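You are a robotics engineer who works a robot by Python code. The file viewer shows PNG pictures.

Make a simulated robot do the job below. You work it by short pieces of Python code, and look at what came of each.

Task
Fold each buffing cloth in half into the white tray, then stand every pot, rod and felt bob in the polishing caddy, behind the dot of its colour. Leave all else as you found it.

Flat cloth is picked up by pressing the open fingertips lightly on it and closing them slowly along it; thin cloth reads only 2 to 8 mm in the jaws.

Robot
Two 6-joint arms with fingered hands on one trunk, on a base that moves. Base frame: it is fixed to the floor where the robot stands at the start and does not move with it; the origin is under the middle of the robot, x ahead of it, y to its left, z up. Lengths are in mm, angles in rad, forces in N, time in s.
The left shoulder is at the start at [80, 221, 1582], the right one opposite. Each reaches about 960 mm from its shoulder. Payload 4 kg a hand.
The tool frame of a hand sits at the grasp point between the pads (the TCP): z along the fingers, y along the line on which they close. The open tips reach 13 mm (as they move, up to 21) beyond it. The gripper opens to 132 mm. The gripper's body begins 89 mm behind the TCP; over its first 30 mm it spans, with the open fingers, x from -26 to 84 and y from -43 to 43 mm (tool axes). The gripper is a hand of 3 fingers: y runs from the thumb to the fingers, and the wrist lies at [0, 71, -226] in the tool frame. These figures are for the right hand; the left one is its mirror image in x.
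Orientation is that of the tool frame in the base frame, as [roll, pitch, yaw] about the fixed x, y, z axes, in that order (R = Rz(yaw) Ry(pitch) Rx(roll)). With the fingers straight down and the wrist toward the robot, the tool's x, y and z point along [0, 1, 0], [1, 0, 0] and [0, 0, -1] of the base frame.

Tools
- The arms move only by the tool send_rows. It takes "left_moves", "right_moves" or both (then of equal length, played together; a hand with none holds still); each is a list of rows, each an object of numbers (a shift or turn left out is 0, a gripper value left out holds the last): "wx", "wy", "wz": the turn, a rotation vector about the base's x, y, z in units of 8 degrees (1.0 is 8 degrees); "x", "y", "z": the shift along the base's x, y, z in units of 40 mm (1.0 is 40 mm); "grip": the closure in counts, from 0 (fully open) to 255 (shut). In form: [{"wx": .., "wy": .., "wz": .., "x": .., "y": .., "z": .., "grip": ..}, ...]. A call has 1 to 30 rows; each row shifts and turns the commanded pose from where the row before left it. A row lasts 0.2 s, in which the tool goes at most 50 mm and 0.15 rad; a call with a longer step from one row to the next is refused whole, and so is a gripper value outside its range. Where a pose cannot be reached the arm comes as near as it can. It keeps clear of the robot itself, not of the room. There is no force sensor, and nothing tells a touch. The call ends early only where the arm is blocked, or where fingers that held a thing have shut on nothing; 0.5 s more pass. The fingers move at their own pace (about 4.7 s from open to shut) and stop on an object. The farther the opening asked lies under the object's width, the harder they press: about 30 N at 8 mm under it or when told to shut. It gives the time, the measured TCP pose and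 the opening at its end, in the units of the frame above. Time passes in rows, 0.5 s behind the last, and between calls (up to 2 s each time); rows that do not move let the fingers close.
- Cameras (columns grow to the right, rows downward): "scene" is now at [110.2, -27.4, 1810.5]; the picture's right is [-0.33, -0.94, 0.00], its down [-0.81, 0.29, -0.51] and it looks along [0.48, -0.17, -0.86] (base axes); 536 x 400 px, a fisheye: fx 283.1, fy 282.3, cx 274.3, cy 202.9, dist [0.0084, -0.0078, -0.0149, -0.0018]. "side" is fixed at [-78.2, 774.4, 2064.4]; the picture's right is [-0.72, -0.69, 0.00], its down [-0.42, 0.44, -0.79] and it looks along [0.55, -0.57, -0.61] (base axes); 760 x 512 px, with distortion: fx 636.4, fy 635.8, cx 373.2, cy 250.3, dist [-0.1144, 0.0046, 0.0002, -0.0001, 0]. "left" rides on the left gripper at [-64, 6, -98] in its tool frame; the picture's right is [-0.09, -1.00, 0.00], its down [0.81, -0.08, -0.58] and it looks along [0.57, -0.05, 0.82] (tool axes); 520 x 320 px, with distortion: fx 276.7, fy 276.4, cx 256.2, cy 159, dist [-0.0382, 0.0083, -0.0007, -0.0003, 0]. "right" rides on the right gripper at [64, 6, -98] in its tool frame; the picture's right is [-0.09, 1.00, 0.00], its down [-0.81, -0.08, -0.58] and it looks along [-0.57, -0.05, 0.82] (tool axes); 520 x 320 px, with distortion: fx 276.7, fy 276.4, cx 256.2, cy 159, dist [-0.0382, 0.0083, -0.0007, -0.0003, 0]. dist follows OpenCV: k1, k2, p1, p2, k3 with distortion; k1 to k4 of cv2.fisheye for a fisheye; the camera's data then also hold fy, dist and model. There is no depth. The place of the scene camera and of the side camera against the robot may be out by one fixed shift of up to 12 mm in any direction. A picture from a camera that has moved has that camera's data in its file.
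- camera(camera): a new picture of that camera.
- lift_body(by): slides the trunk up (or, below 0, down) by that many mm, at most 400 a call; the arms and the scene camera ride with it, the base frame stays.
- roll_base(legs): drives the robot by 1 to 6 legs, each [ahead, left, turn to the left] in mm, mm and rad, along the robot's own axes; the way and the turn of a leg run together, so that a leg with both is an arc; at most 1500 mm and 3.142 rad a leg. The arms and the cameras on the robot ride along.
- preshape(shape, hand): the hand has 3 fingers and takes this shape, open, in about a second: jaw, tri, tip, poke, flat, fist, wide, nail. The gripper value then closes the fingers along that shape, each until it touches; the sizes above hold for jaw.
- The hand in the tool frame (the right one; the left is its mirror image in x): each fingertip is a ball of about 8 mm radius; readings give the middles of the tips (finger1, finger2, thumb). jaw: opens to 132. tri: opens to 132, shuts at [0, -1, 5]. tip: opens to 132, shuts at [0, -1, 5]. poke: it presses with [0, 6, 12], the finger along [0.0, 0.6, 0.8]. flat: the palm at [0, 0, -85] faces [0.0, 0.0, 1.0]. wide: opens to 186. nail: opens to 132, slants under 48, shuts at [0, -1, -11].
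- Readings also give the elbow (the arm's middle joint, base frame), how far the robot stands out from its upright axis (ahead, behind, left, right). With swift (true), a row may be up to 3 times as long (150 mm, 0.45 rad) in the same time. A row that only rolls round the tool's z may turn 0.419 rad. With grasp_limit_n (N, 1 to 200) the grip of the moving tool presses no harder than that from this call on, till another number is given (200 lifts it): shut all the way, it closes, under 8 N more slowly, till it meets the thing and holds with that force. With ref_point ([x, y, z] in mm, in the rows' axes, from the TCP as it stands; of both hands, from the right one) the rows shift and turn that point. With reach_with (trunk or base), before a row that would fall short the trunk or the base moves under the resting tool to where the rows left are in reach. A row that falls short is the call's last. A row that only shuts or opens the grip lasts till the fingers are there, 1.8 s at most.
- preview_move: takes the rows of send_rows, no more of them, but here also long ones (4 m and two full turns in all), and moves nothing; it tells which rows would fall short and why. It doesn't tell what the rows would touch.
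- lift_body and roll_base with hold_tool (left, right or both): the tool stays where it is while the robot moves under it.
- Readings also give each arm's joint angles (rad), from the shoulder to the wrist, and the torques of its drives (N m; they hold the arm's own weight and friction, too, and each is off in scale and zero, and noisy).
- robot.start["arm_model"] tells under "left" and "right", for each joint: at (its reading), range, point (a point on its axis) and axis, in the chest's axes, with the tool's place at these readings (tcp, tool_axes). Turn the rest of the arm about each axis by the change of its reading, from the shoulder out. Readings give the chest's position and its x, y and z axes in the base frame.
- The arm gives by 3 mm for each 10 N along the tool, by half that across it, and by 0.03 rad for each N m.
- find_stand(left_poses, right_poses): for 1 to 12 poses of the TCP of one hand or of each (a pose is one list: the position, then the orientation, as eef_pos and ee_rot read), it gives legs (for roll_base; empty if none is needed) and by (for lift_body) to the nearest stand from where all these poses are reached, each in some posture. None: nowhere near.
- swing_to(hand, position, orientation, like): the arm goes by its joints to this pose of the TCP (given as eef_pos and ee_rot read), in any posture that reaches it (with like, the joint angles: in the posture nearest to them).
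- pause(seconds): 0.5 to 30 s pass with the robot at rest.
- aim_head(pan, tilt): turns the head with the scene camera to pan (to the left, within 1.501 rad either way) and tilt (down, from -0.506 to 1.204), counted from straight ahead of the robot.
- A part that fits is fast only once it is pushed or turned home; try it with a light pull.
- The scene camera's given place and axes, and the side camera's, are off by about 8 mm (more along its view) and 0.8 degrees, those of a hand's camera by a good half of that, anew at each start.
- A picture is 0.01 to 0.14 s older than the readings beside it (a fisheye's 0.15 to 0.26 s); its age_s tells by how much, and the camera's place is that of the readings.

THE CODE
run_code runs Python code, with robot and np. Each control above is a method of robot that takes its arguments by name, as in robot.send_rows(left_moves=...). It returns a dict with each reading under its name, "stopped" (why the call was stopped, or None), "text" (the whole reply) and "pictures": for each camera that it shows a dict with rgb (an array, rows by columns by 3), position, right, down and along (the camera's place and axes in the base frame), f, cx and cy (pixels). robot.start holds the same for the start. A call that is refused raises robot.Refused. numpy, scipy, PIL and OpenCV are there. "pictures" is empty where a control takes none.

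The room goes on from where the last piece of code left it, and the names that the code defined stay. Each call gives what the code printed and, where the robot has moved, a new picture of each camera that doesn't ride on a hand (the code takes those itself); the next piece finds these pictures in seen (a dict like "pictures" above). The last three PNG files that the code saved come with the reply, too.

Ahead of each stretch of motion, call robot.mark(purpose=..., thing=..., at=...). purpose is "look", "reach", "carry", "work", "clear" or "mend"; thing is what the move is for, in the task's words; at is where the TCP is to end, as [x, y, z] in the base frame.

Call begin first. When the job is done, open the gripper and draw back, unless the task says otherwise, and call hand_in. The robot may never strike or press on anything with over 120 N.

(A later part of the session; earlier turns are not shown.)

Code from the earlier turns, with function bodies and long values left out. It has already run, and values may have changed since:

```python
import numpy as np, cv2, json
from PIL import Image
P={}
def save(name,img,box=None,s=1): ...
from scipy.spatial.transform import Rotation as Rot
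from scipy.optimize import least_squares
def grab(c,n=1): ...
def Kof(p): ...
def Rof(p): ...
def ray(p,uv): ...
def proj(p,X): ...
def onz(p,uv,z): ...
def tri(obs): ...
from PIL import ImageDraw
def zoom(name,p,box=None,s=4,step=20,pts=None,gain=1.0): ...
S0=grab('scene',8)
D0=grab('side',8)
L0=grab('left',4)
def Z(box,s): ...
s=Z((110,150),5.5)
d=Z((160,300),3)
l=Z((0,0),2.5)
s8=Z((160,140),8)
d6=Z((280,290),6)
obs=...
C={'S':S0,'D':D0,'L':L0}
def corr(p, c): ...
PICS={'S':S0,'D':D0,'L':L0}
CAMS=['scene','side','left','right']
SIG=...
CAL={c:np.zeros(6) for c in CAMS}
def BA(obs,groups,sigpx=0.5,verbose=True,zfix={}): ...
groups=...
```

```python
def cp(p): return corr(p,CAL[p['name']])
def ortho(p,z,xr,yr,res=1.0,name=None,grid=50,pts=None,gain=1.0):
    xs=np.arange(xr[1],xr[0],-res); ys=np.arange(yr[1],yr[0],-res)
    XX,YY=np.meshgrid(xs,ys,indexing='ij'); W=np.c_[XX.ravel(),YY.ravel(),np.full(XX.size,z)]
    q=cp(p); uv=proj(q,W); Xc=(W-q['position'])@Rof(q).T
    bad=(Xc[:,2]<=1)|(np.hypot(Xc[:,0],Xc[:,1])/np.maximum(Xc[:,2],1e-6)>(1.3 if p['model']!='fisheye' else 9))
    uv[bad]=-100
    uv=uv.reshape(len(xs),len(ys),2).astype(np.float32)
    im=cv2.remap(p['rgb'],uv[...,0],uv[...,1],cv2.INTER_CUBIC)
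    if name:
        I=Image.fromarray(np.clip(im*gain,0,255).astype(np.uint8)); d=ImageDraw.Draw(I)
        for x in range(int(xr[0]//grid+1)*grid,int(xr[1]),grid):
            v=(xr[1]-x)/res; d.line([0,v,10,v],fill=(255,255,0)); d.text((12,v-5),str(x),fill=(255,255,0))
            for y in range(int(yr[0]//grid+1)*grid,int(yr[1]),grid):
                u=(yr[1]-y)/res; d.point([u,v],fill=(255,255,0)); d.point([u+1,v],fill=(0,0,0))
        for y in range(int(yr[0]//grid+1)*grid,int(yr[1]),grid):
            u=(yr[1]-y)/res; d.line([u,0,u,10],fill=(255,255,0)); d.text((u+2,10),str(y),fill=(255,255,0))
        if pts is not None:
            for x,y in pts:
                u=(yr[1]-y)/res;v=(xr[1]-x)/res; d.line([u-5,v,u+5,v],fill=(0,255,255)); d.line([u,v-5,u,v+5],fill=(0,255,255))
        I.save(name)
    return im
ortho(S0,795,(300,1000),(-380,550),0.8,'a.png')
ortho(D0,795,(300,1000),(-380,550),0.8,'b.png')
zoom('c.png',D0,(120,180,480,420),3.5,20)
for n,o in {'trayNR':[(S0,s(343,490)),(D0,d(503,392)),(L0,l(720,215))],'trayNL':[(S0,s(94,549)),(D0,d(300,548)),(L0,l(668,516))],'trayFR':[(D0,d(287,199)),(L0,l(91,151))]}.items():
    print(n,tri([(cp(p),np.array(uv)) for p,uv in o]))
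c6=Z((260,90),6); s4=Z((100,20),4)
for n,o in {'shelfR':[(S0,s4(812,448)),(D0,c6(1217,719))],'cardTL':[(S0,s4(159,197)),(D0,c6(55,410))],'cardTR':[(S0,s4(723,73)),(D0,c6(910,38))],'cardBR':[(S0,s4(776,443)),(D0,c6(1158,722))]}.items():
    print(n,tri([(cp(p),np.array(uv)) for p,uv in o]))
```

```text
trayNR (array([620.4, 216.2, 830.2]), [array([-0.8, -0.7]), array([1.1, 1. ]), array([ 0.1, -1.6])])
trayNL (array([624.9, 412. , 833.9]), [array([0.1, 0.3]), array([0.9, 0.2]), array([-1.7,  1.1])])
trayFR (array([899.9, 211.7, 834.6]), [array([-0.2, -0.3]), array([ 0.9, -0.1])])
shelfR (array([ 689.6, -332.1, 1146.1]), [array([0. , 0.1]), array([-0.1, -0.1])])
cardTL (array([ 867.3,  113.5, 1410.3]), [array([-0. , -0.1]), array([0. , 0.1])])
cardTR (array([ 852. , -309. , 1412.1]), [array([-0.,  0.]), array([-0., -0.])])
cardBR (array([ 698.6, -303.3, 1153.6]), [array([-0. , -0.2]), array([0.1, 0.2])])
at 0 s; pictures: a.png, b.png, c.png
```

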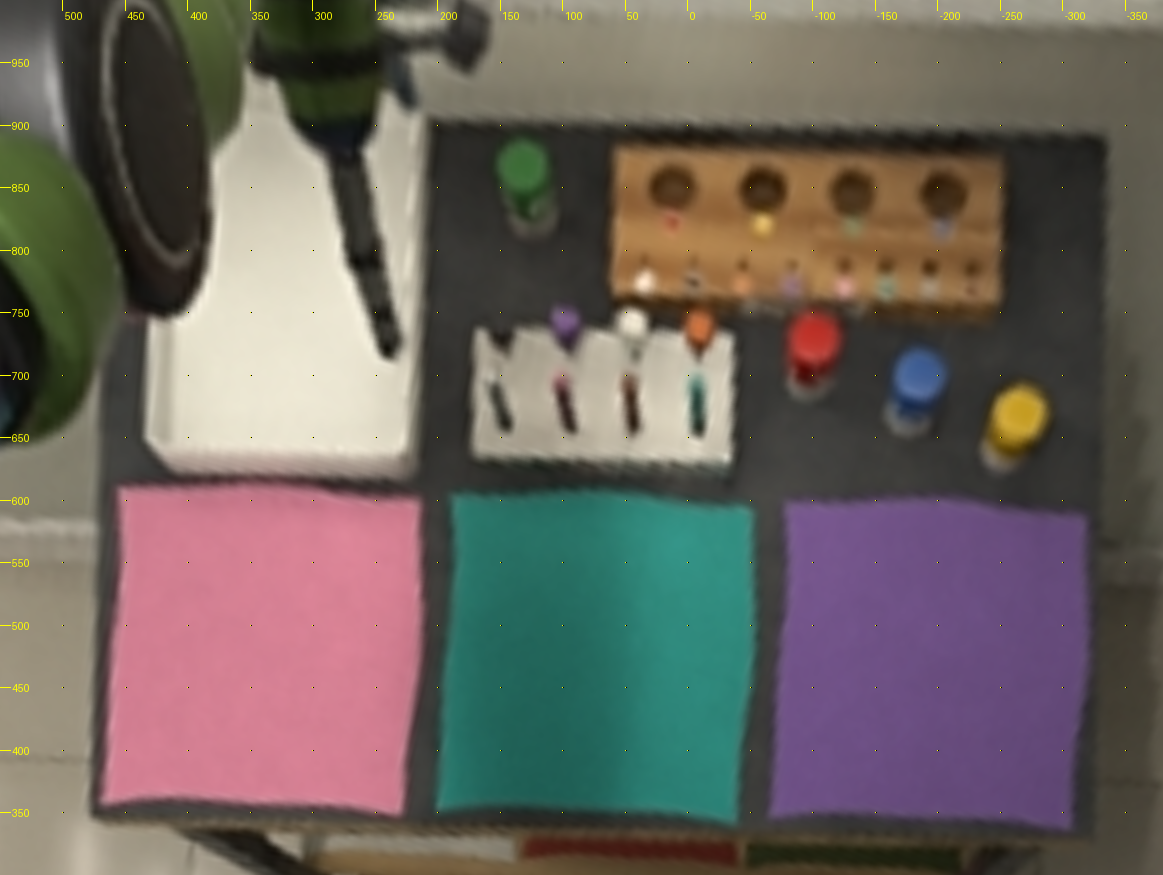

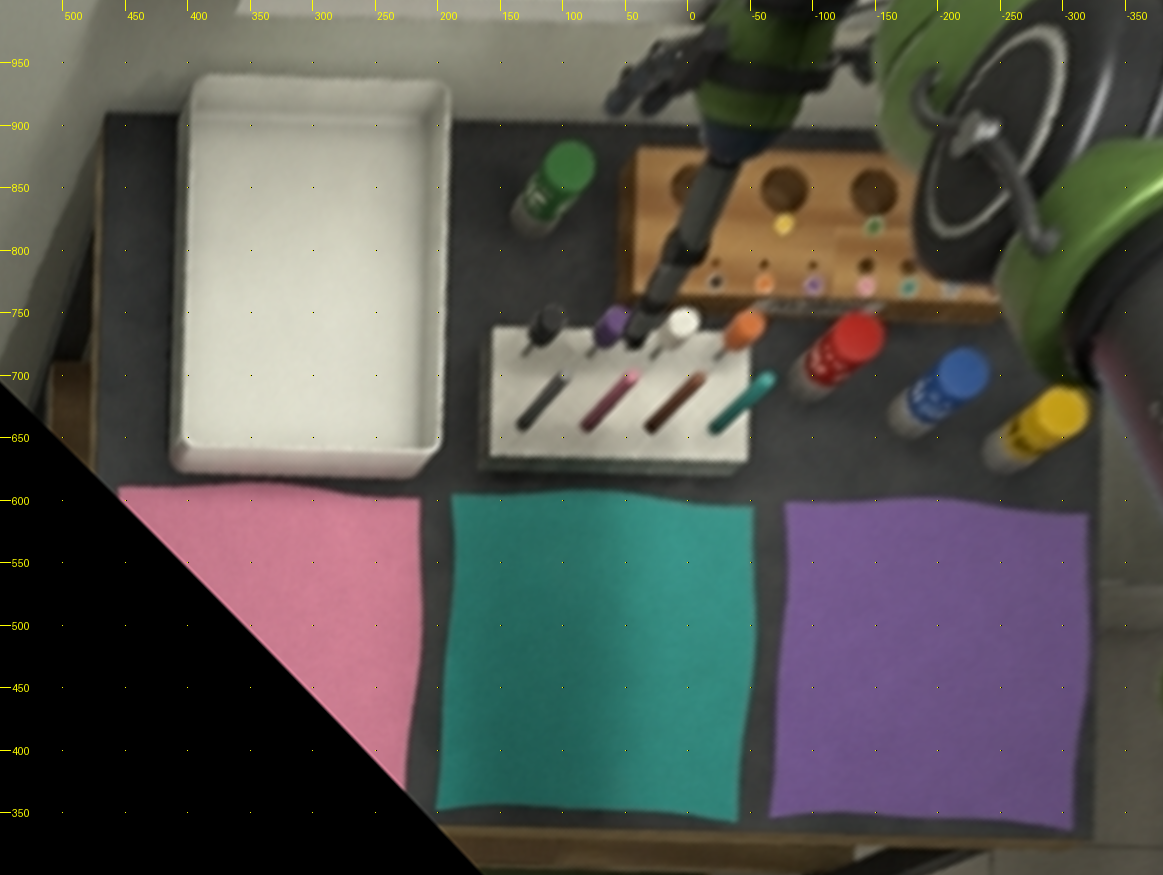

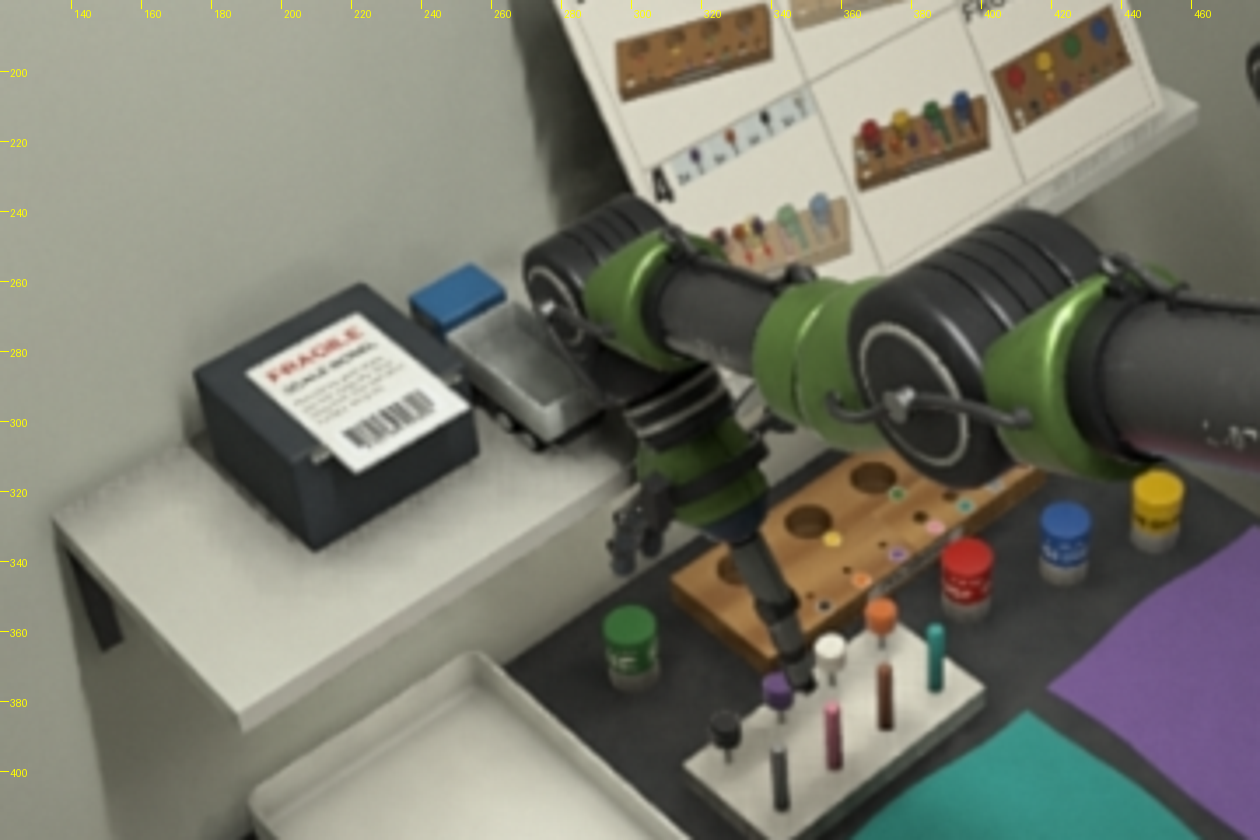

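```python
e=Z((120,180),3.5)
Dc=cp(D0); Sc=cp(S0)
for z in (1140,1146,1152):
    print(z,'FLcorner',onz(Dc,e(240,716),z).round(),'backL',onz(Dc,e(52,519),z).round(),'front mid',onz(Dc,e(610,478),z).round(),'R',onz(Dc,c6(1217,719),z).round())
print('lower edge', [ (z,onz(Dc,e(245,731),z).round()) for z in (1120,1125,1130,1135)])
print('table back', onz(Dc,d(37,395),795).round(), onz(Sc,s(941,31),795).round())
AM=robot.start['arm_model']
IDX=[0,1,3,4,5,6]
def rotm(a,t):
    a=np.array(a,float); a/=np.linalg.norm(a); K=np.array([[0,-a[2],a[1]],[a[2],0,-a[0]],[-a[1],a[0],0]])
    return np.eye(3)+np.sin(t)*K+(1-np.cos(t))*K@K
def fk(h,q,ch):
    m=AM[h]; R=np.eye(3); t=np.zeros(3); pts=[];ax=[]
    for i in range(7):
        p=np.array(m['point'][i]); pts.append(R@p+t); ax.append(R@np.array(m['axis'][i]))
        if i==2: continue
        Ri=rotm(m['axis'][i],q[i]-m['at'][i]); t=R@(p-Ri@p)+t; R=R@Ri
    tcp=R@np.array(m['tcp'])+t; T=R@np.array(m['tool_axes']).T
    cp_,cR=ch
    return cp_+cR@tcp, cR@T, np.array(pts)@cR.T+cp_, np.array(ax)@cR.T
def chest(r): return np.array(r['chest position']),np.array(r['chest axes']).T
r0=robot.start
for h in('left','right'):
    t,T,pts,ax=fk(h,r0[h+'_joint angles'],chest(r0)); print(h,t.round(1),Rot.from_matrix(T).as_euler('xyz').round(3),pts.round())
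t,T,pts,ax=fk('left',r0['left_joint angles'],chest(r0))
tips=t+np.array(r0['left_fingertips'])@T.T
pp=np.r_[pts,tips,[pts[5]+ax[5]*k for k in(-60,-40,40,60)],[L0['position']]]
zoom('a.png',D0,(240,210,480,400),5,20,pts=proj(Dc,pp))
t2,T2,pts2,ax2=fk('right',r0['right_joint angles'],chest(r0))
pp2=np.r_[pts2,t2+np.array(r0['right_fingertips'])@T2.T,[pts2[5]+ax2[5]*k for k in(-60,-40,40,60)],[P['right']['position']]]
zoom('b.png',D0,(440,160,620,300),6,20,pts=proj(Dc,pp2))
zoom('c.png',S0,(60,100,400,260),3.8,20,pts=proj(Sc,np.r_[pp,pp2]))
```

```text
1140 FLcorner [[ 709.  470. 1140.]] backL [[ 917.  466. 1140.]] front mid [[ 706.  212. 1140.]] R [[ 694. -339. 1140.]]
1146 FLcorner [[ 704.  472. 1146.]] backL [[ 911.  468. 1146.]] front mid [[ 701.  216. 1146.]] R [[ 689. -332. 1146.]]
1152 FLcorner [[ 699.  474. 1152.]] backL [[ 904.  470. 1152.]] front mid [[ 696.  220. 1152.]] R [[ 684. -325. 1152.]]
lower edge [(1120, array([[ 715.,  467., 1120.]])), (1125, array([[ 711.,  469., 1125.]])), (1130, array([[ 707.,  471., 1130.]])), (1135, array([[ 703.,  472., 1135.]]))]
table back [[908. 465. 795.]] [[ 890. -336.  795.]]
left [ 656.4  173.4 1042. ] [3.14  0.    1.571] [[  80.  221. 1686.]
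 [  80.  221. 1582.]
 [ 174.  214. 1521.]
 [ 414.  196. 1410.]
 [ 506.  190. 1340.]
 [ 727.  174. 1268.]
 [ 682.  173. 1214.]]
right [ 555.2 -387.6  958.9] [ 3.140e+00 -1.000e-03  1.571e+00] [[  80. -221. 1686.]
 [  80. -221. 1582.]
 [ 141. -240. 1490.]
 [ 314. -293. 1296.]
 [ 409. -321. 1235.]
 [ 626. -388. 1185.]
 [ 581. -388. 1131.]]
at 0 s; pictures: a.png, b.png, c.png
```

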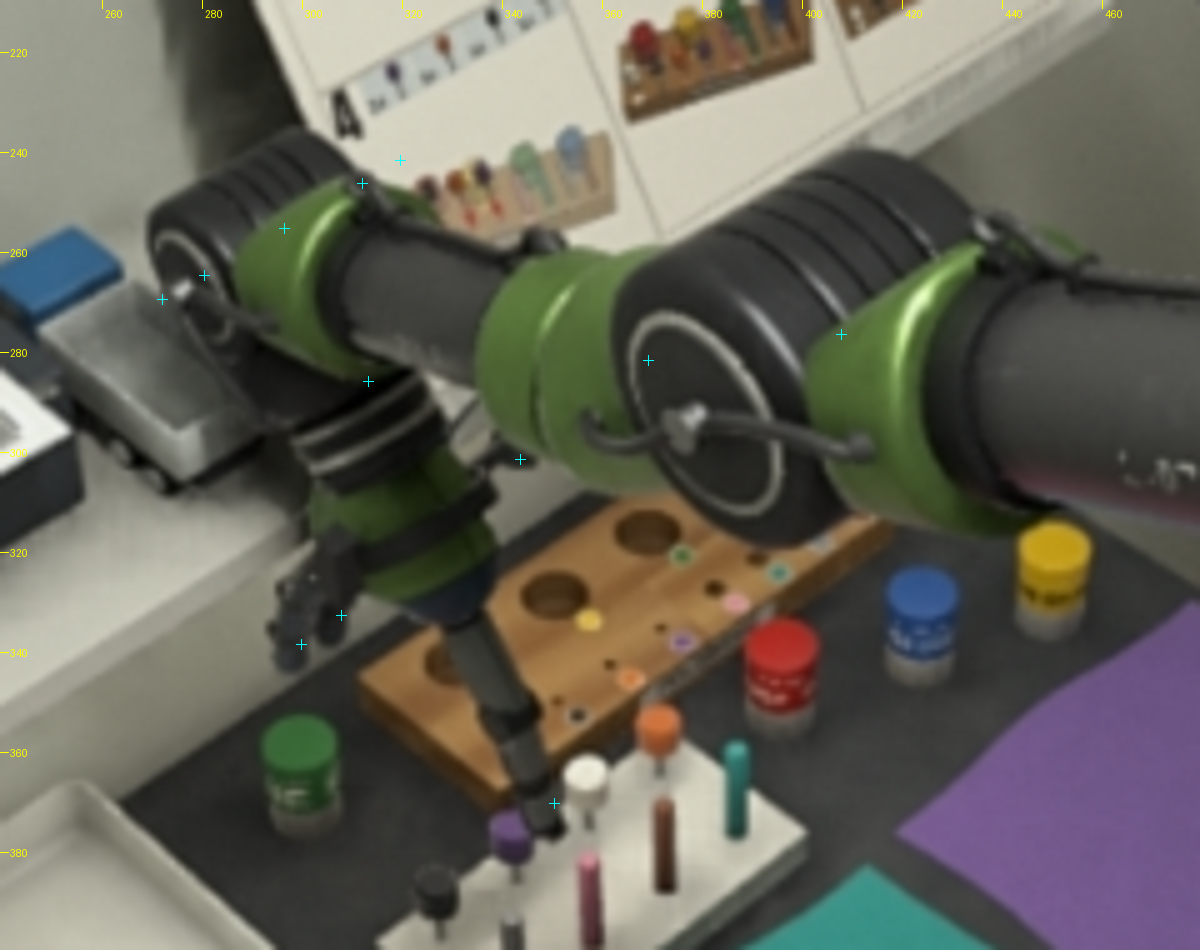

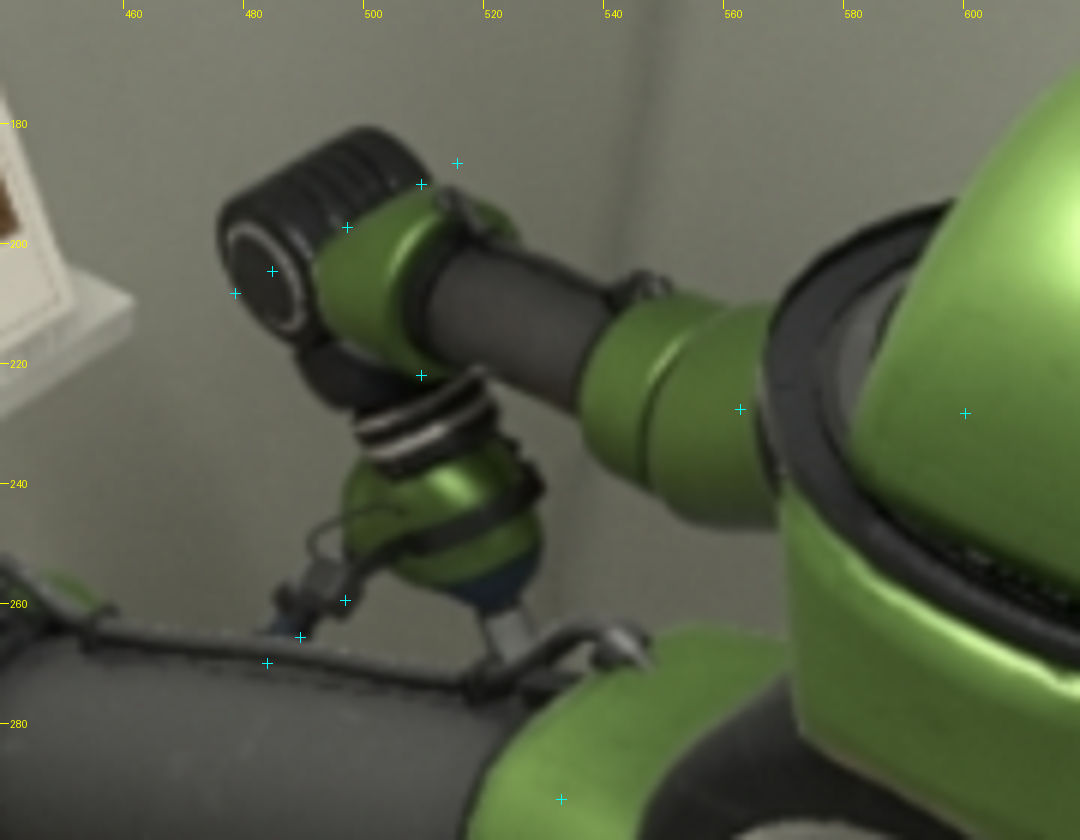

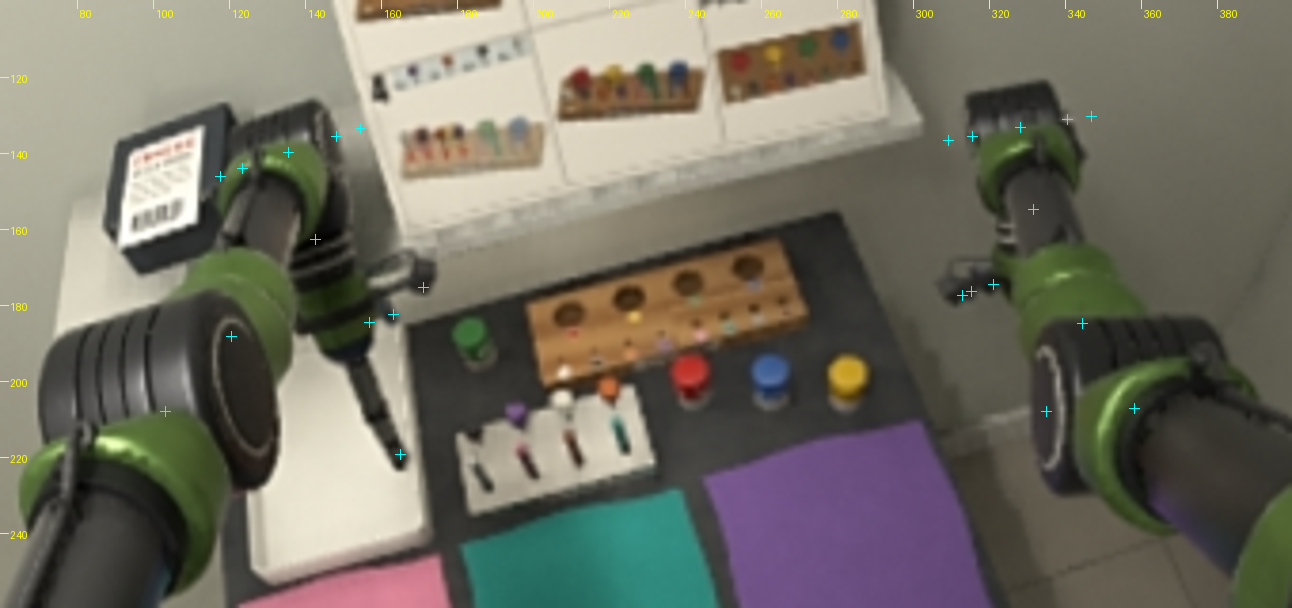

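```python
def pose(r,h): return np.array(r[h+'_eef_pos'],float),Rot.from_euler('xyz',r[h+'_ee_rot']).as_matrix()
def tipsW(r,h):
    t,T=pose(r,h); return t+np.array(r[h+'_fingertips'])@T.T
def circ(c,rad,n,k=24):
    n=np.array(n,float);n/=np.linalg.norm(n); a=np.cross(n,[.3,.5,.8]);a/=np.linalg.norm(a);b=np.cross(n,a)
    th=np.linspace(0,2*np.pi,k,endpoint=False); return np.array(c)+rad*(np.outer(np.cos(th),a)+np.outer(np.sin(th),b))
def zoom2(name,p,box,s,dots,step=10,gain=1.0):
    zoom(name,p,box,s,step,gain=gain); im=Image.open(name); d=ImageDraw.Draw(im)
    if box is None: box=(0,0)
    for u,v in dots:
        x=(u-box[0]+.5)*s;y=(v-box[1]+.5)*s; d.ellipse([x-1,y-1,x+1,y+1],fill=(255,0,255))
    im.save(name)
def tipdots(p,r,h):
    q=cp(p); return np.concatenate([proj(q,circ(c,8,c-q['position'])) for c in tipsW(r,h)])
R0=grab('right',4); PICS['R']=R0
zoom2('a.png',L0,(0,60,520,220),2.8,tipdots(L0,r0,'left'),20,1.4)
zoom2('b.png',R0,(0,60,520,220),2.8,tipdots(R0,r0,'right'),20,1.4)
zoom2('c1.png',D0,(285,320,365,390),9,tipdots(D0,r0,'left'),10,1.8)
zoom2('c2.png',S0,(145,165,185,235),9,tipdots(S0,r0,'left'),10,1.5)
zoom2('c3.png',S0,(300,150,335,220),9,tipdots(S0,r0,'right'),10,1.8)
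def hcat(name,files):
    ims=[Image.open(f) for f in files]; W=sum(i.width for i in ims);H=max(i.height for i in ims)
    o=Image.new('RGB',(W,H));x=0
    for i in ims:o.paste(i,(x,0));x+=i.width
    import os
    for f in files: os.remove(f)
    o.save(name)
hcat('c.png',['c1.png','c2.png','c3.png'])
```

```text
right noise 3.766710649732049
at 0 s; pictures: a.png, b.png, c.png
```

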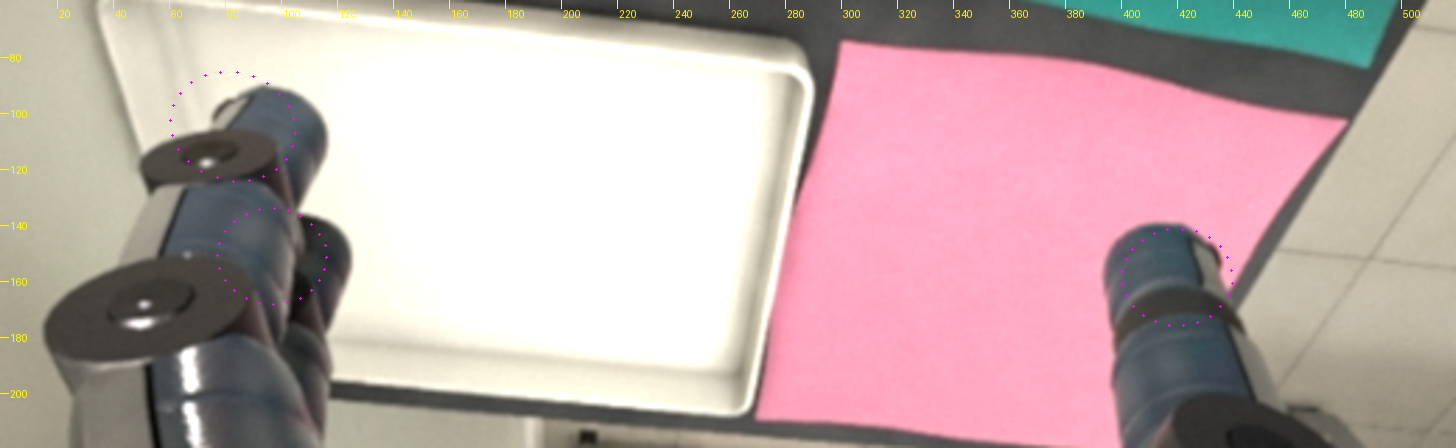

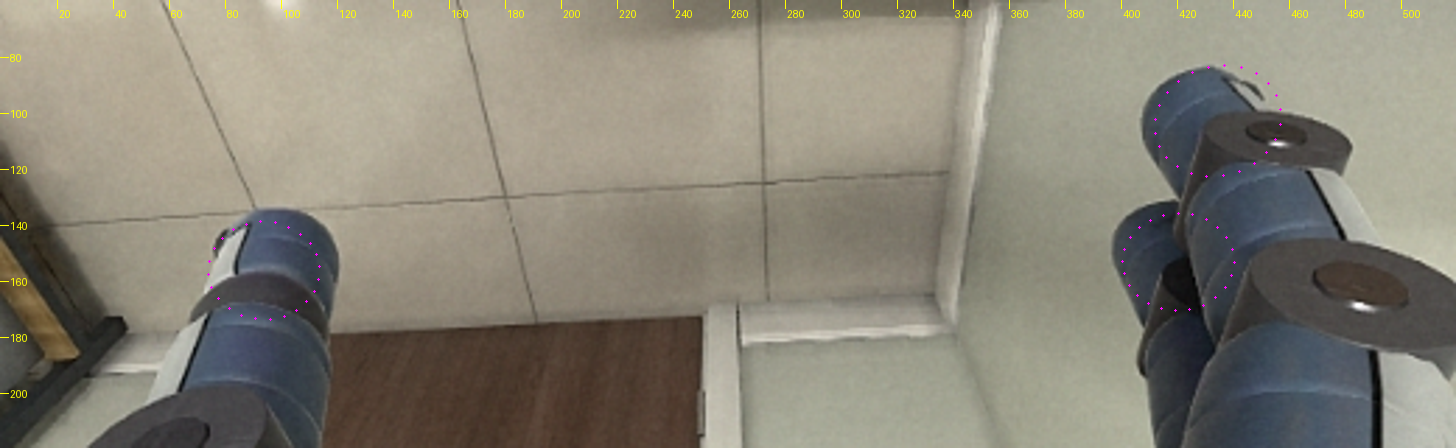

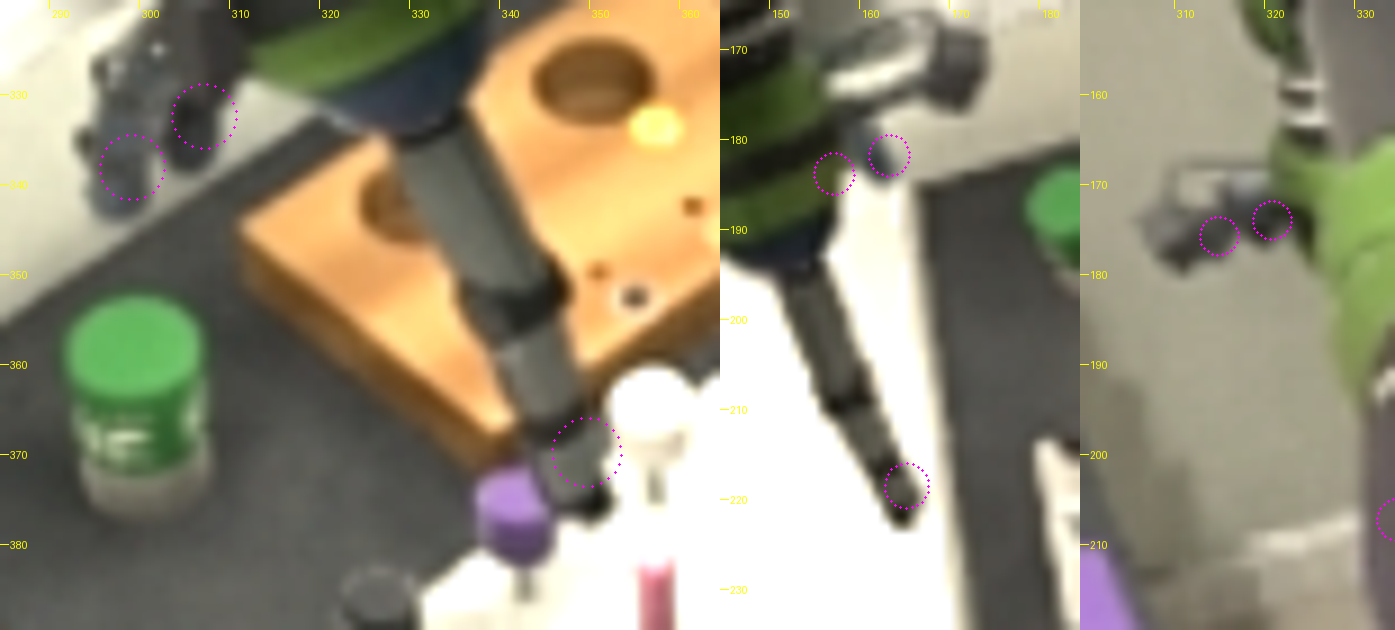

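```python
RNG=np.array(AM['left']['range'])
def ik(h,p,R,ch,q0,it=60):
    q=np.array(q0,float)
    for k in range(it):
        t,T,pts,ax=fk(h,q,ch)
        e=np.r_[(p-t)/300,Rot.from_matrix(R@T.T).as_rotvec()]
        if np.abs(e).max()<2e-4: break
        J=np.array([np.r_[np.cross(ax[i],t-pts[i])/300,ax[i]] for i in IDX]).T
        dq=J.T@np.linalg.solve(J@J.T+1e-4*np.eye(6),e)
        m=np.abs(dq).max()
        if m>.4: dq*=.4/m
        q[IDX]+=dq
        q[3]=max(q[3],-0.2)
    marg=min(min(q[i]-RNG[i,0],RNG[i,1]-q[i]) for i in IDX)
    return q,np.abs(e).max(),marg
def handsph(h,op=20):
    sx=1 if h=='right' else -1; yt=op/2+8; S=[]
    for x,sg in((12,1),(-12,1),(0,-1)):
        S+= [(x,sg*yt,6,9),(x,sg*(yt+3),-12,11),(x,sg*(yt+4),-28,13),(x,sg*(yt*.6+18),-50,13),(x,sg*(yt*.3+26),-72,14)]
    S+=[(0,0,-115,45),(0,10,-145,46),(0,28,-174,44),(sx*66,6,-108,22),(sx*45,6,-125,18)]
    return np.array(S,float)
def spheres(h,q,ch,op=20):
    t,T,pts,ax=fk(h,q,ch); S=handsph(h,op); out=[np.c_[t+S[:,:3]@T.T,S[:,3]]]
    w=pts[5]
    out.append(np.array([np.r_[w+ax[5]*k,46] for k in(-20,20)]))
    out.append(np.array([np.r_[w+(pts[4]-w)*f,r] for f,r in((.15,52),(.35,44),(.55,44),(.8,55),(1,58))]))
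    out.append(np.array([np.r_[pts[3]+ax[3]*k,72] for k in(-25,25)]+[np.r_[pts[3]+(pts[1]-pts[3])*f,68] for f in(.25,.5,.75)]))
    return np.concatenate(out)
def boxd(S,lo,hi):
    d=np.maximum(np.maximum(np.array(lo)-S[:,:3],S[:,:3]-np.array(hi)),0); return np.linalg.norm(d,axis=1)-S[:,3]
ZT=798
ENV={'shelfL':([699,120,1128],[910,475,1230]),'shelfM':([692,-340,1128],[910,120,1420]),'wall':([903,-900,0],[1000,900,2000]),
 'trayL':([620,408,790],[903,414,837]),'trayR':([620,211,790],[903,217,837]),'trayN':([619,211,790],[625,414,837]),'trayF':([897,211,790],[903,414,837]),
 'rack':([620,-35,790],[725,168,882]),'gpot':([806,102,790],[847,143,856])}
def envclear(S,env=None):
    env=env or ENV
    d={k:boxd(S,*b).min() for k,b in env.items()}; d['table']=(S[15:,2]-S[15:,3]-ZT).min()
    k=min(d,key=d.get); return round(d[k]),k
def selfclear(A,B):
    D=np.linalg.norm(A[:,None,:3]-B[None,:,:3],axis=2)-A[:,None,3]-B[None,:,3]; i,j=np.unravel_index(D.argmin(),D.shape); return round(D.min()),int(i),int(j)
def Rx(a):return Rot.from_euler('x',a,degrees=True).as_matrix()
def Ry(a):return Rot.from_euler('y',a,degrees=True).as_matrix()
def Rz(a):return Rot.from_euler('z',a,degrees=True).as_matrix()
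RD=np.array([[0,1,0],[1,0,0],[0,0,-1.]]).T
def ori(side,phi=0,lean=0,yaw=0):
    # side +1: tool y to +y. phi: fingers forward. lean>0: hand comes from the left
    return Rz(yaw)@Rx(-lean)@Ry(-phi)@Rz(90*side)@RD
def mkch(x,y,z,hd=0): return np.array([x+4,y,z]),Rz(hd)
print(ori(1,20,30).round(2))
QL=np.array(r0['left_joint angles']);QR=np.array(r0['right_joint angles'])
def solve(h,p,R,ch,q0=None):
    if q0 is not None: return ik(h,np.array(p,float),R,ch,q0)
    best=None
    for j5 in(-1,0,1):
      for j7 in(-1.5,1.5):
        r=ik(h,np.array(p,float),R,ch,[0,.6,0,.9,j5,-1.3,j7])
        if r[1]<1e-3 and r[0][5]<0 and(best is None or r[2]>best[2]): best=r
      if best is not None and best[2]>0.1: break
    return best if best is not None else r
def both(pl,Rl,pr,Rr,ch,ql=None,qr=None,op=20):
    a=solve('left',pl,Rl,ch,ql);b=solve('right',pr,Rr,ch,qr)
    A=spheres('left',a[0],ch,op);B=spheres('right',b[0],ch,op)
    return a,b,envclear(A),envclear(B),selfclear(A,B)
def show(n,o):
    a,b,ea,eb,sc=o
    print(n,'L',a[0][IDX].round(2),'ok' if a[1]<1e-3 else 'FAIL',round(a[2],2),ea,'| R',b[0][IDX].round(2),'ok' if b[1]<1e-3 else 'FAIL',round(b[2],2),eb,'| self',sc)
for by,bz in((100,1230),(200,1250),(280,1280)):
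    ch=mkch(0,by,bz); print('base',by,bz)
    for n,y in(('pink',340),('teal',75),('purple',-193)):
        show(n,both([550,y,817],ori(1),[380,y,817],ori(-1),ch,op=60))
    show('trayhi',both([832,250,930],ori(1,20,40),[662,250,930],ori(-1,20,25),ch))
    show('traylo',both([832,325,825],ori(1,20,40),[662,325,825],ori(-1,20,35),ch))
print('base front',[onz(Sc,(275,325),z).round() for z in(200,300,400)])
```

```text
[[-0.94  0.    0.34]
 [-0.17  0.87 -0.47]
 [-0.3  -0.5  -0.81]]
base 100 1230
pink L [ 0.19  0.36  1.77  0.82 -2.1   1.83] ok -0.1 (23, 'table') | R [-0.91  0.39  1.72  0.41 -1.53  2.59] ok 0.41 (29, 'table') | self (-60, 26, 15)
teal L [-0.36  0.42  1.68  0.66 -1.76  2.17] ok 0.24 (21, 'rack') | R [-0.39 -0.01  2.26  0.67 -1.87  2.3 ] ok 0.14 (-15, 'table') | self (30, 25, 15)
purple L [-0.76  0.84  0.94  0.51 -1.3   2.31] ok 0.69 (89, 'table') | R [ 0.45  0.01  2.24  0.94 -2.35  1.78] ok -0.34 (-14, 'table') | self (37, 15, 18)
trayhi L [ 0.17  1.04  0.56  1.43 -1.48  1.35] ok 0.52 (15, 'shelfL') | R [-0.66  0.91  1.13  0.06 -1.65  2.06] ok 0.35 (55, 'shelfL') | self (17, 25, 16)
traylo L [ 0.28  1.05  0.27  1.42 -1.55  1.05] FAIL 0.23 (27, 'trayL') | R [-0.79  1.07  0.51 -0.1  -1.3   2.16] FAIL 0.47 (-5, 'trayN') | self (-21, 26, 20)
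base 200 1250
pink L [-0.02  0.32  1.77  0.76 -1.95  1.94] ok 0.06 (37, 'table') | R [-0.77  0.19  1.95  0.48 -1.61  2.49] ok 0.4 (20, 'table') | self (-23, 25, 15)
teal L [-0.53  0.51  1.47  0.59 -1.58  2.23] ok 0.43 (21, 'rack') | R [-0.08 -0.1   2.29  0.78 -1.99  2.06] ok 0.02 (4, 'table') | self (37, 15, 18)
purple L [-0.86  1.05  0.5   0.46 -1.04  2.33] FAIL 0.47 (97, 'table') | R [ 0.68  0.12  2.04  0.88 -2.44  1.51] ok -0.43 (13, 'table') | self (27, 15, 18)
trayhi L [ 0.03  0.98  0.62  1.42 -1.34  1.37] ok 0.59 (15, 'shelfL') | R [-0.53  0.73  1.42  0.11 -1.77  1.95] ok 0.24 (57, 'shelfL') | self (40, 16, 18)
traylo L [ 0.14  1.05  0.2   1.48 -1.39  1.  ] FAIL 0.16 (20, 'trayL') | R [-0.68  0.84  0.86 -0.07 -1.43  2.04] ok 0.58 (9, 'trayN') | self (-12, 25, 20)
base 280 1280
pink L [-0.19  0.31  1.68  0.7  -1.78  1.99] ok 0.23 (45, 'trayN') | R [-0.61  0.03  2.05  0.56 -1.63  2.35] ok 0.38 (37, 'table') | self (8, 25, 15)
teal L [-0.65  0.62  1.19  0.55 -1.38  2.23] ok 0.63 (21, 'rack') | R [ 0.18 -0.13  2.22  0.81 -2.08  1.8 ] ok -0.07 (34, 'table') | self (37, 15, 18)
purple L [-0.93  1.11  0.35  0.37 -0.91  2.41] FAIL 0.32 (87, 'rack') | R [ 0.82  0.22  1.82  0.74 -2.44  1.23] ok -0.44 (53, 'table') | self (43, 15, 18)
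trayhi L [-0.09  1.04  0.41  1.47 -1.2   1.23] ok 0.38 (15, 'shelfL') | R [-0.4   0.6   1.56  0.16 -1.8   1.85] ok 0.21 (59, 'shelfL') | self (40, 16, 18)
traylo L [ 0.02  1.06  0.1   1.54 -1.27  0.91] FAIL 0.07 (22, 'trayL') | R [-0.58  0.66  1.11 -0.05 -1.49  1.93] ok 0.52 (9, 'trayN') | self (3, 16, 18)
base front [array([[241., -85., 200.]]), array([[233., -81., 300.]]), array([[224., -78., 400.]])]
at 0 s; pictures: none, as the robot has not moved
```

```python
ENV['tab']=([328,-338,770],[905,475,ZT])
def envclear(S,env=None):
    env=env or ENV
    d={k:boxd(S if k!='tab' else S[15:],*b).min() for k,b in env.items()}
    k=min(d,key=d.get); return round(d[k]),k
for bx,by,bz in((0,0,1330),(0,0,1400),(0,0,1440)):
    ch=mkch(bx,by,bz); print('base',bx,by,bz)
    show('purple LF',both([550,-195,817],ori(1),[380,-190,817],ori(-1),ch,op=60))
    show('purple RF',both([380,-190,817],ori(1),[550,-195,817],ori(-1),ch,op=60))
for bx,by,bz in((55,280,1230),(55,280,1280),(55,330,1280),(55,280,1330)):
    ch=mkch(bx,by,bz); print('base',bx,by,bz)
    for n,y in(('pink',340),('teal',75)):
        show(n,both([560,y,817],ori(1),[385,y,817],ori(-1),ch,op=60))
        show(n+'RF',both([385,y,817],ori(1),[560,y,817],ori(-1),ch,op=60))
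    show('trayhi',both([835,250,925],ori(1,20,40),[660,250,925],ori(-1,20,15),ch))
    show('traylo',both([835,325,825],ori(1,20,40),[660,325,825],ori(-1,20,20),ch))
    show('trayhiRF',both([660,375,925],ori(1,20,-15),[835,375,925],ori(-1,20,-40),ch))
    show('trayloRF',both([660,300,825],ori(1,20,-20),[835,300,825],ori(-1,20,-40),ch))
```

```text
base 0 0 1330
purple LF L [-0.63  0.59  1.1   0.57 -1.28  2.15] ok 0.73 (89, 'tab') | R [ 0.14 -0.18  2.12  0.75 -1.94  1.72] ok 0.07 (89, 'tab') | self (37, 15, 18)
purple RF L [-0.85  0.21  1.67  0.45 -1.35  2.44] ok 0.56 (89, 'tab') | R [ 0.1   0.26  1.6   0.73 -1.86  1.69] ok 0.15 (89, 'tab') | self (-27, 16, 25)
base 0 0 1400
purple LF L [-0.63  0.62  0.85  0.62 -1.09  2.02] ok 0.81 (89, 'tab') | R [ 0.14 -0.21  1.94  0.71 -1.78  1.57] ok 0.23 (89, 'tab') | self (37, 15, 18)
purple RF L [-0.85  0.19  1.49  0.48 -1.17  2.35] ok 0.65 (89, 'tab') | R [ 0.1   0.25  1.42  0.7  -1.71  1.56] ok 0.3 (89, 'tab') | self (-8, 16, 25)
base 0 0 1440
purple LF L [-0.63  0.68  0.61  0.69 -0.96  1.89] ok 0.57 (89, 'tab') | R [ 0.14 -0.21  1.82  0.7  -1.69  1.5 ] ok 0.32 (89, 'tab') | self (37, 15, 18)
purple RF L [-0.85  0.2   1.37  0.51 -1.07  2.29] ok 0.71 (89, 'tab') | R [ 0.1   0.25  1.29  0.7  -1.62  1.48] ok 0.39 (89, 'tab') | self (4, 17, 25)
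base 55 280 1230
pink L [-0.21  0.26  1.92  0.73 -1.91  2.13] ok 0.1 (29, 'tab') | R [-0.7  -0.    2.26  0.53 -1.74  2.5 ] ok 0.27 (69, 'tab') | self (5, 26, 14)
pinkRF L [-0.35 -0.16  2.42  0.69 -1.9   2.27] ok 0.11 (89, 'tab') | R [-0.46  0.35  1.78  0.63 -1.74  2.26] ok 0.27 (28, 'tab') | self (42, 18, 15)
teal L [-0.7   0.55  1.46  0.52 -1.52  2.37] ok 0.48 (21, 'rack') | R [ 0.22 -0.19  2.44  0.89 -2.21  1.92] ok -0.2 (89, 'tab') | self (42, 15, 18)
tealRF L [-0.96  0.26  1.92  0.38 -1.58  2.65] ok 0.35 (53, 'tab') | R [ 0.13  0.24  1.94  0.84 -2.11  1.91] ok -0.1 (21, 'rack') | self (-50, 15, 26)
trayhi L [-0.1   0.76  1.08  1.33 -1.26  1.64] ok 0.74 (21, 'wall') | R [-0.37  0.52  1.86  0.34 -1.93  1.97] ok 0.08 (55, 'tab') | self (56, 16, 18)
traylo L [ 0.02  0.74  0.83  1.43 -1.33  1.34] ok 0.68 (10, 'trayL') | R [-0.54  0.48  1.6   0.17 -1.65  1.99] ok 0.36 (9, 'trayN') | self (50, 16, 18)
trayhiRF L [-0.25  0.48  1.94  0.4  -1.99  1.9 ] ok 0.01 (46, 'tab') | R [-0.2   0.8   1.02  1.31 -1.16  1.64] ok 0.84 (21, 'wall') | self (56, 18, 16)
trayloRF L [-0.43  0.4   1.72  0.22 -1.71  1.9 ] ok 0.3 (9, 'trayN') | R [-0.08  0.75  0.81  1.43 -1.23  1.34] ok 0.78 (6, 'rack') | self (50, 18, 16)
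base 55 280 1280
pink L [-0.21  0.2   1.84  0.7  -1.8   2.03] ok 0.21 (35, 'trayN') | R [-0.7  -0.07  2.17  0.52 -1.6   2.42] ok 0.4 (89, 'tab') | self (9, 25, 15)
pinkRF L [-0.35 -0.23  2.32  0.66 -1.76  2.16] ok 0.25 (89, 'tab') | R [-0.46  0.3   1.7   0.62 -1.63  2.19] ok 0.37 (35, 'trayN') | self (42, 18, 15)
teal L [-0.7   0.51  1.37  0.52 -1.41  2.31] ok 0.59 (21, 'rack') | R [ 0.22 -0.26  2.34  0.81 -2.09  1.77] ok -0.08 (89, 'tab') | self (42, 15, 18)
tealRF L [-0.96  0.2   1.84  0.38 -1.45  2.6 ] ok 0.4 (89, 'tab') | R [ 0.13  0.19  1.86  0.78 -2.01  1.8 ] ok -0.0 (21, 'rack') | self (-50, 15, 26)
trayhi L [-0.1   0.74  0.97  1.37 -1.23  1.51] ok 0.77 (21, 'shelfL') | R [-0.37  0.44  1.82  0.33 -1.82  1.93] ok 0.19 (59, 'shelfL') | self (56, 16, 18)
traylo L [ 0.02  0.8   0.57  1.48 -1.3   1.13] ok 0.53 (10, 'trayL') | R [-0.54  0.43  1.52  0.17 -1.52  1.97] ok 0.48 (9, 'trayN') | self (50, 16, 18)
trayhiRF L [-0.25  0.4   1.89  0.38 -1.88  1.85] ok 0.13 (61, 'shelfL') | R [-0.2   0.78  0.9   1.36 -1.13  1.49] ok 0.86 (21, 'shelfL') | self (56, 18, 16)
trayloRF L [-0.43  0.36  1.64  0.22 -1.59  1.87] ok 0.42 (9, 'trayN') | R [-0.08  0.81  0.54  1.5  -1.2   1.13] ok 0.5 (4, 'rack') | self (50, 18, 16)
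base 55 330 1280
pink L [-0.32  0.23  1.79  0.67 -1.73  2.1 ] ok 0.28 (35, 'trayN') | R [-0.57 -0.15  2.24  0.58 -1.66  2.32] ok 0.32 (89, 'tab') | self (27, 25, 15)
pinkRF L [-0.51 -0.18  2.27  0.6  -1.68  2.28] ok 0.3 (89, 'tab') | R [-0.36  0.25  1.77  0.65 -1.7   2.13] ok 0.3 (35, 'trayN') | self (34, 15, 25)
teal L [-0.76  0.61  1.2   0.5  -1.32  2.33] ok 0.67 (21, 'rack') | R [ 0.4  -0.22  2.31  0.83 -2.21  1.64] ok -0.2 (89, 'tab') | self (42, 15, 18)
tealRF L [-1.02  0.31  1.69  0.35 -1.39  2.64] ok 0.37 (89, 'tab') | R [ 0.24  0.21  1.83  0.79 -2.08  1.71] ok -0.07 (21, 'rack') | self (-69, 15, 26)
trayhi L [-0.18  0.77  0.92  1.36 -1.15  1.5 ] ok 0.85 (21, 'shelfL') | R [-0.27  0.41  1.88  0.37 -1.86  1.87] ok 0.14 (60, 'shelfL') | self (56, 16, 18)
traylo L [-0.06  0.81  0.56  1.5  -1.23  1.13] ok 0.52 (10, 'trayL') | R [-0.46  0.37  1.61  0.21 -1.57  1.89] ok 0.43 (9, 'trayN') | self (50, 16, 18)
trayhiRF L [-0.35  0.43  1.84  0.34 -1.83  1.91] ok 0.18 (60, 'shelfL') | R [-0.12  0.75  0.95  1.37 -1.21  1.5 ] ok 0.79 (21, 'shelfL') | self (56, 18, 16)
trayloRF L [-0.52  0.41  1.54  0.18 -1.54  1.95] ok 0.47 (9, 'trayN') | R [ 0.    0.8   0.57  1.48 -1.28  1.13] ok 0.53 (4, 'rack') | self (50, 18, 16)
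base 55 280 1330
pink L [-0.21  0.16  1.74  0.69 -1.69  1.94] ok 0.31 (35, 'trayN') | R [-0.7  -0.12  2.06  0.52 -1.46  2.34] ok 0.51 (89, 'tab') | self (18, 25, 16)
pinkRF L [-0.35 -0.28  2.21  0.65 -1.63  2.06] ok 0.36 (89, 'tab') | R [-0.46  0.27  1.6   0.62 -1.52  2.11] ok 0.48 (35, 'trayN') | self (42, 18, 15)
teal L [-0.7   0.49  1.26  0.54 -1.3   2.24] ok 0.71 (21, 'rack') | R [ 0.22 -0.31  2.23  0.75 -1.97  1.64] ok 0.03 (89, 'tab') | self (42, 15, 18)
tealRF L [-0.96  0.17  1.74  0.39 -1.32  2.55] ok 0.45 (89, 'tab') | R [ 0.13  0.15  1.76  0.74 -1.91  1.7 ] ok 0.1 (21, 'rack') | self (-40, 16, 25)
trayhi L [-0.1   0.75  0.8   1.43 -1.21  1.34] ok 0.77 (20, 'shelfL') | R [-0.38  0.37  1.76  0.32 -1.7   1.89] ok 0.31 (60, 'shelfL') | self (56, 16, 18)
traylo L [ 0.02  0.91  0.22  1.55 -1.28  0.88] FAIL 0.18 (16, 'trayL') | R [-0.54  0.4   1.41  0.18 -1.39  1.94] ok 0.61 (9, 'trayN') | self (40, 16, 18)
trayhiRF L [-0.25  0.33  1.83  0.37 -1.76  1.8 ] ok 0.25 (61, 'shelfL') | R [-0.2   0.8   0.72  1.44 -1.1   1.31] ok 0.68 (20, 'shelfL') | self (56, 18, 16)
trayloRF L [-0.43  0.32  1.54  0.22 -1.45  1.85] ok 0.55 (9, 'trayN') | R [-0.08  0.9   0.24  1.59 -1.19  0.89] FAIL 0.2 (5, 'rack') | self (39, 18, 16)
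at 0 s; pictures: none, as the robot has not moved
```

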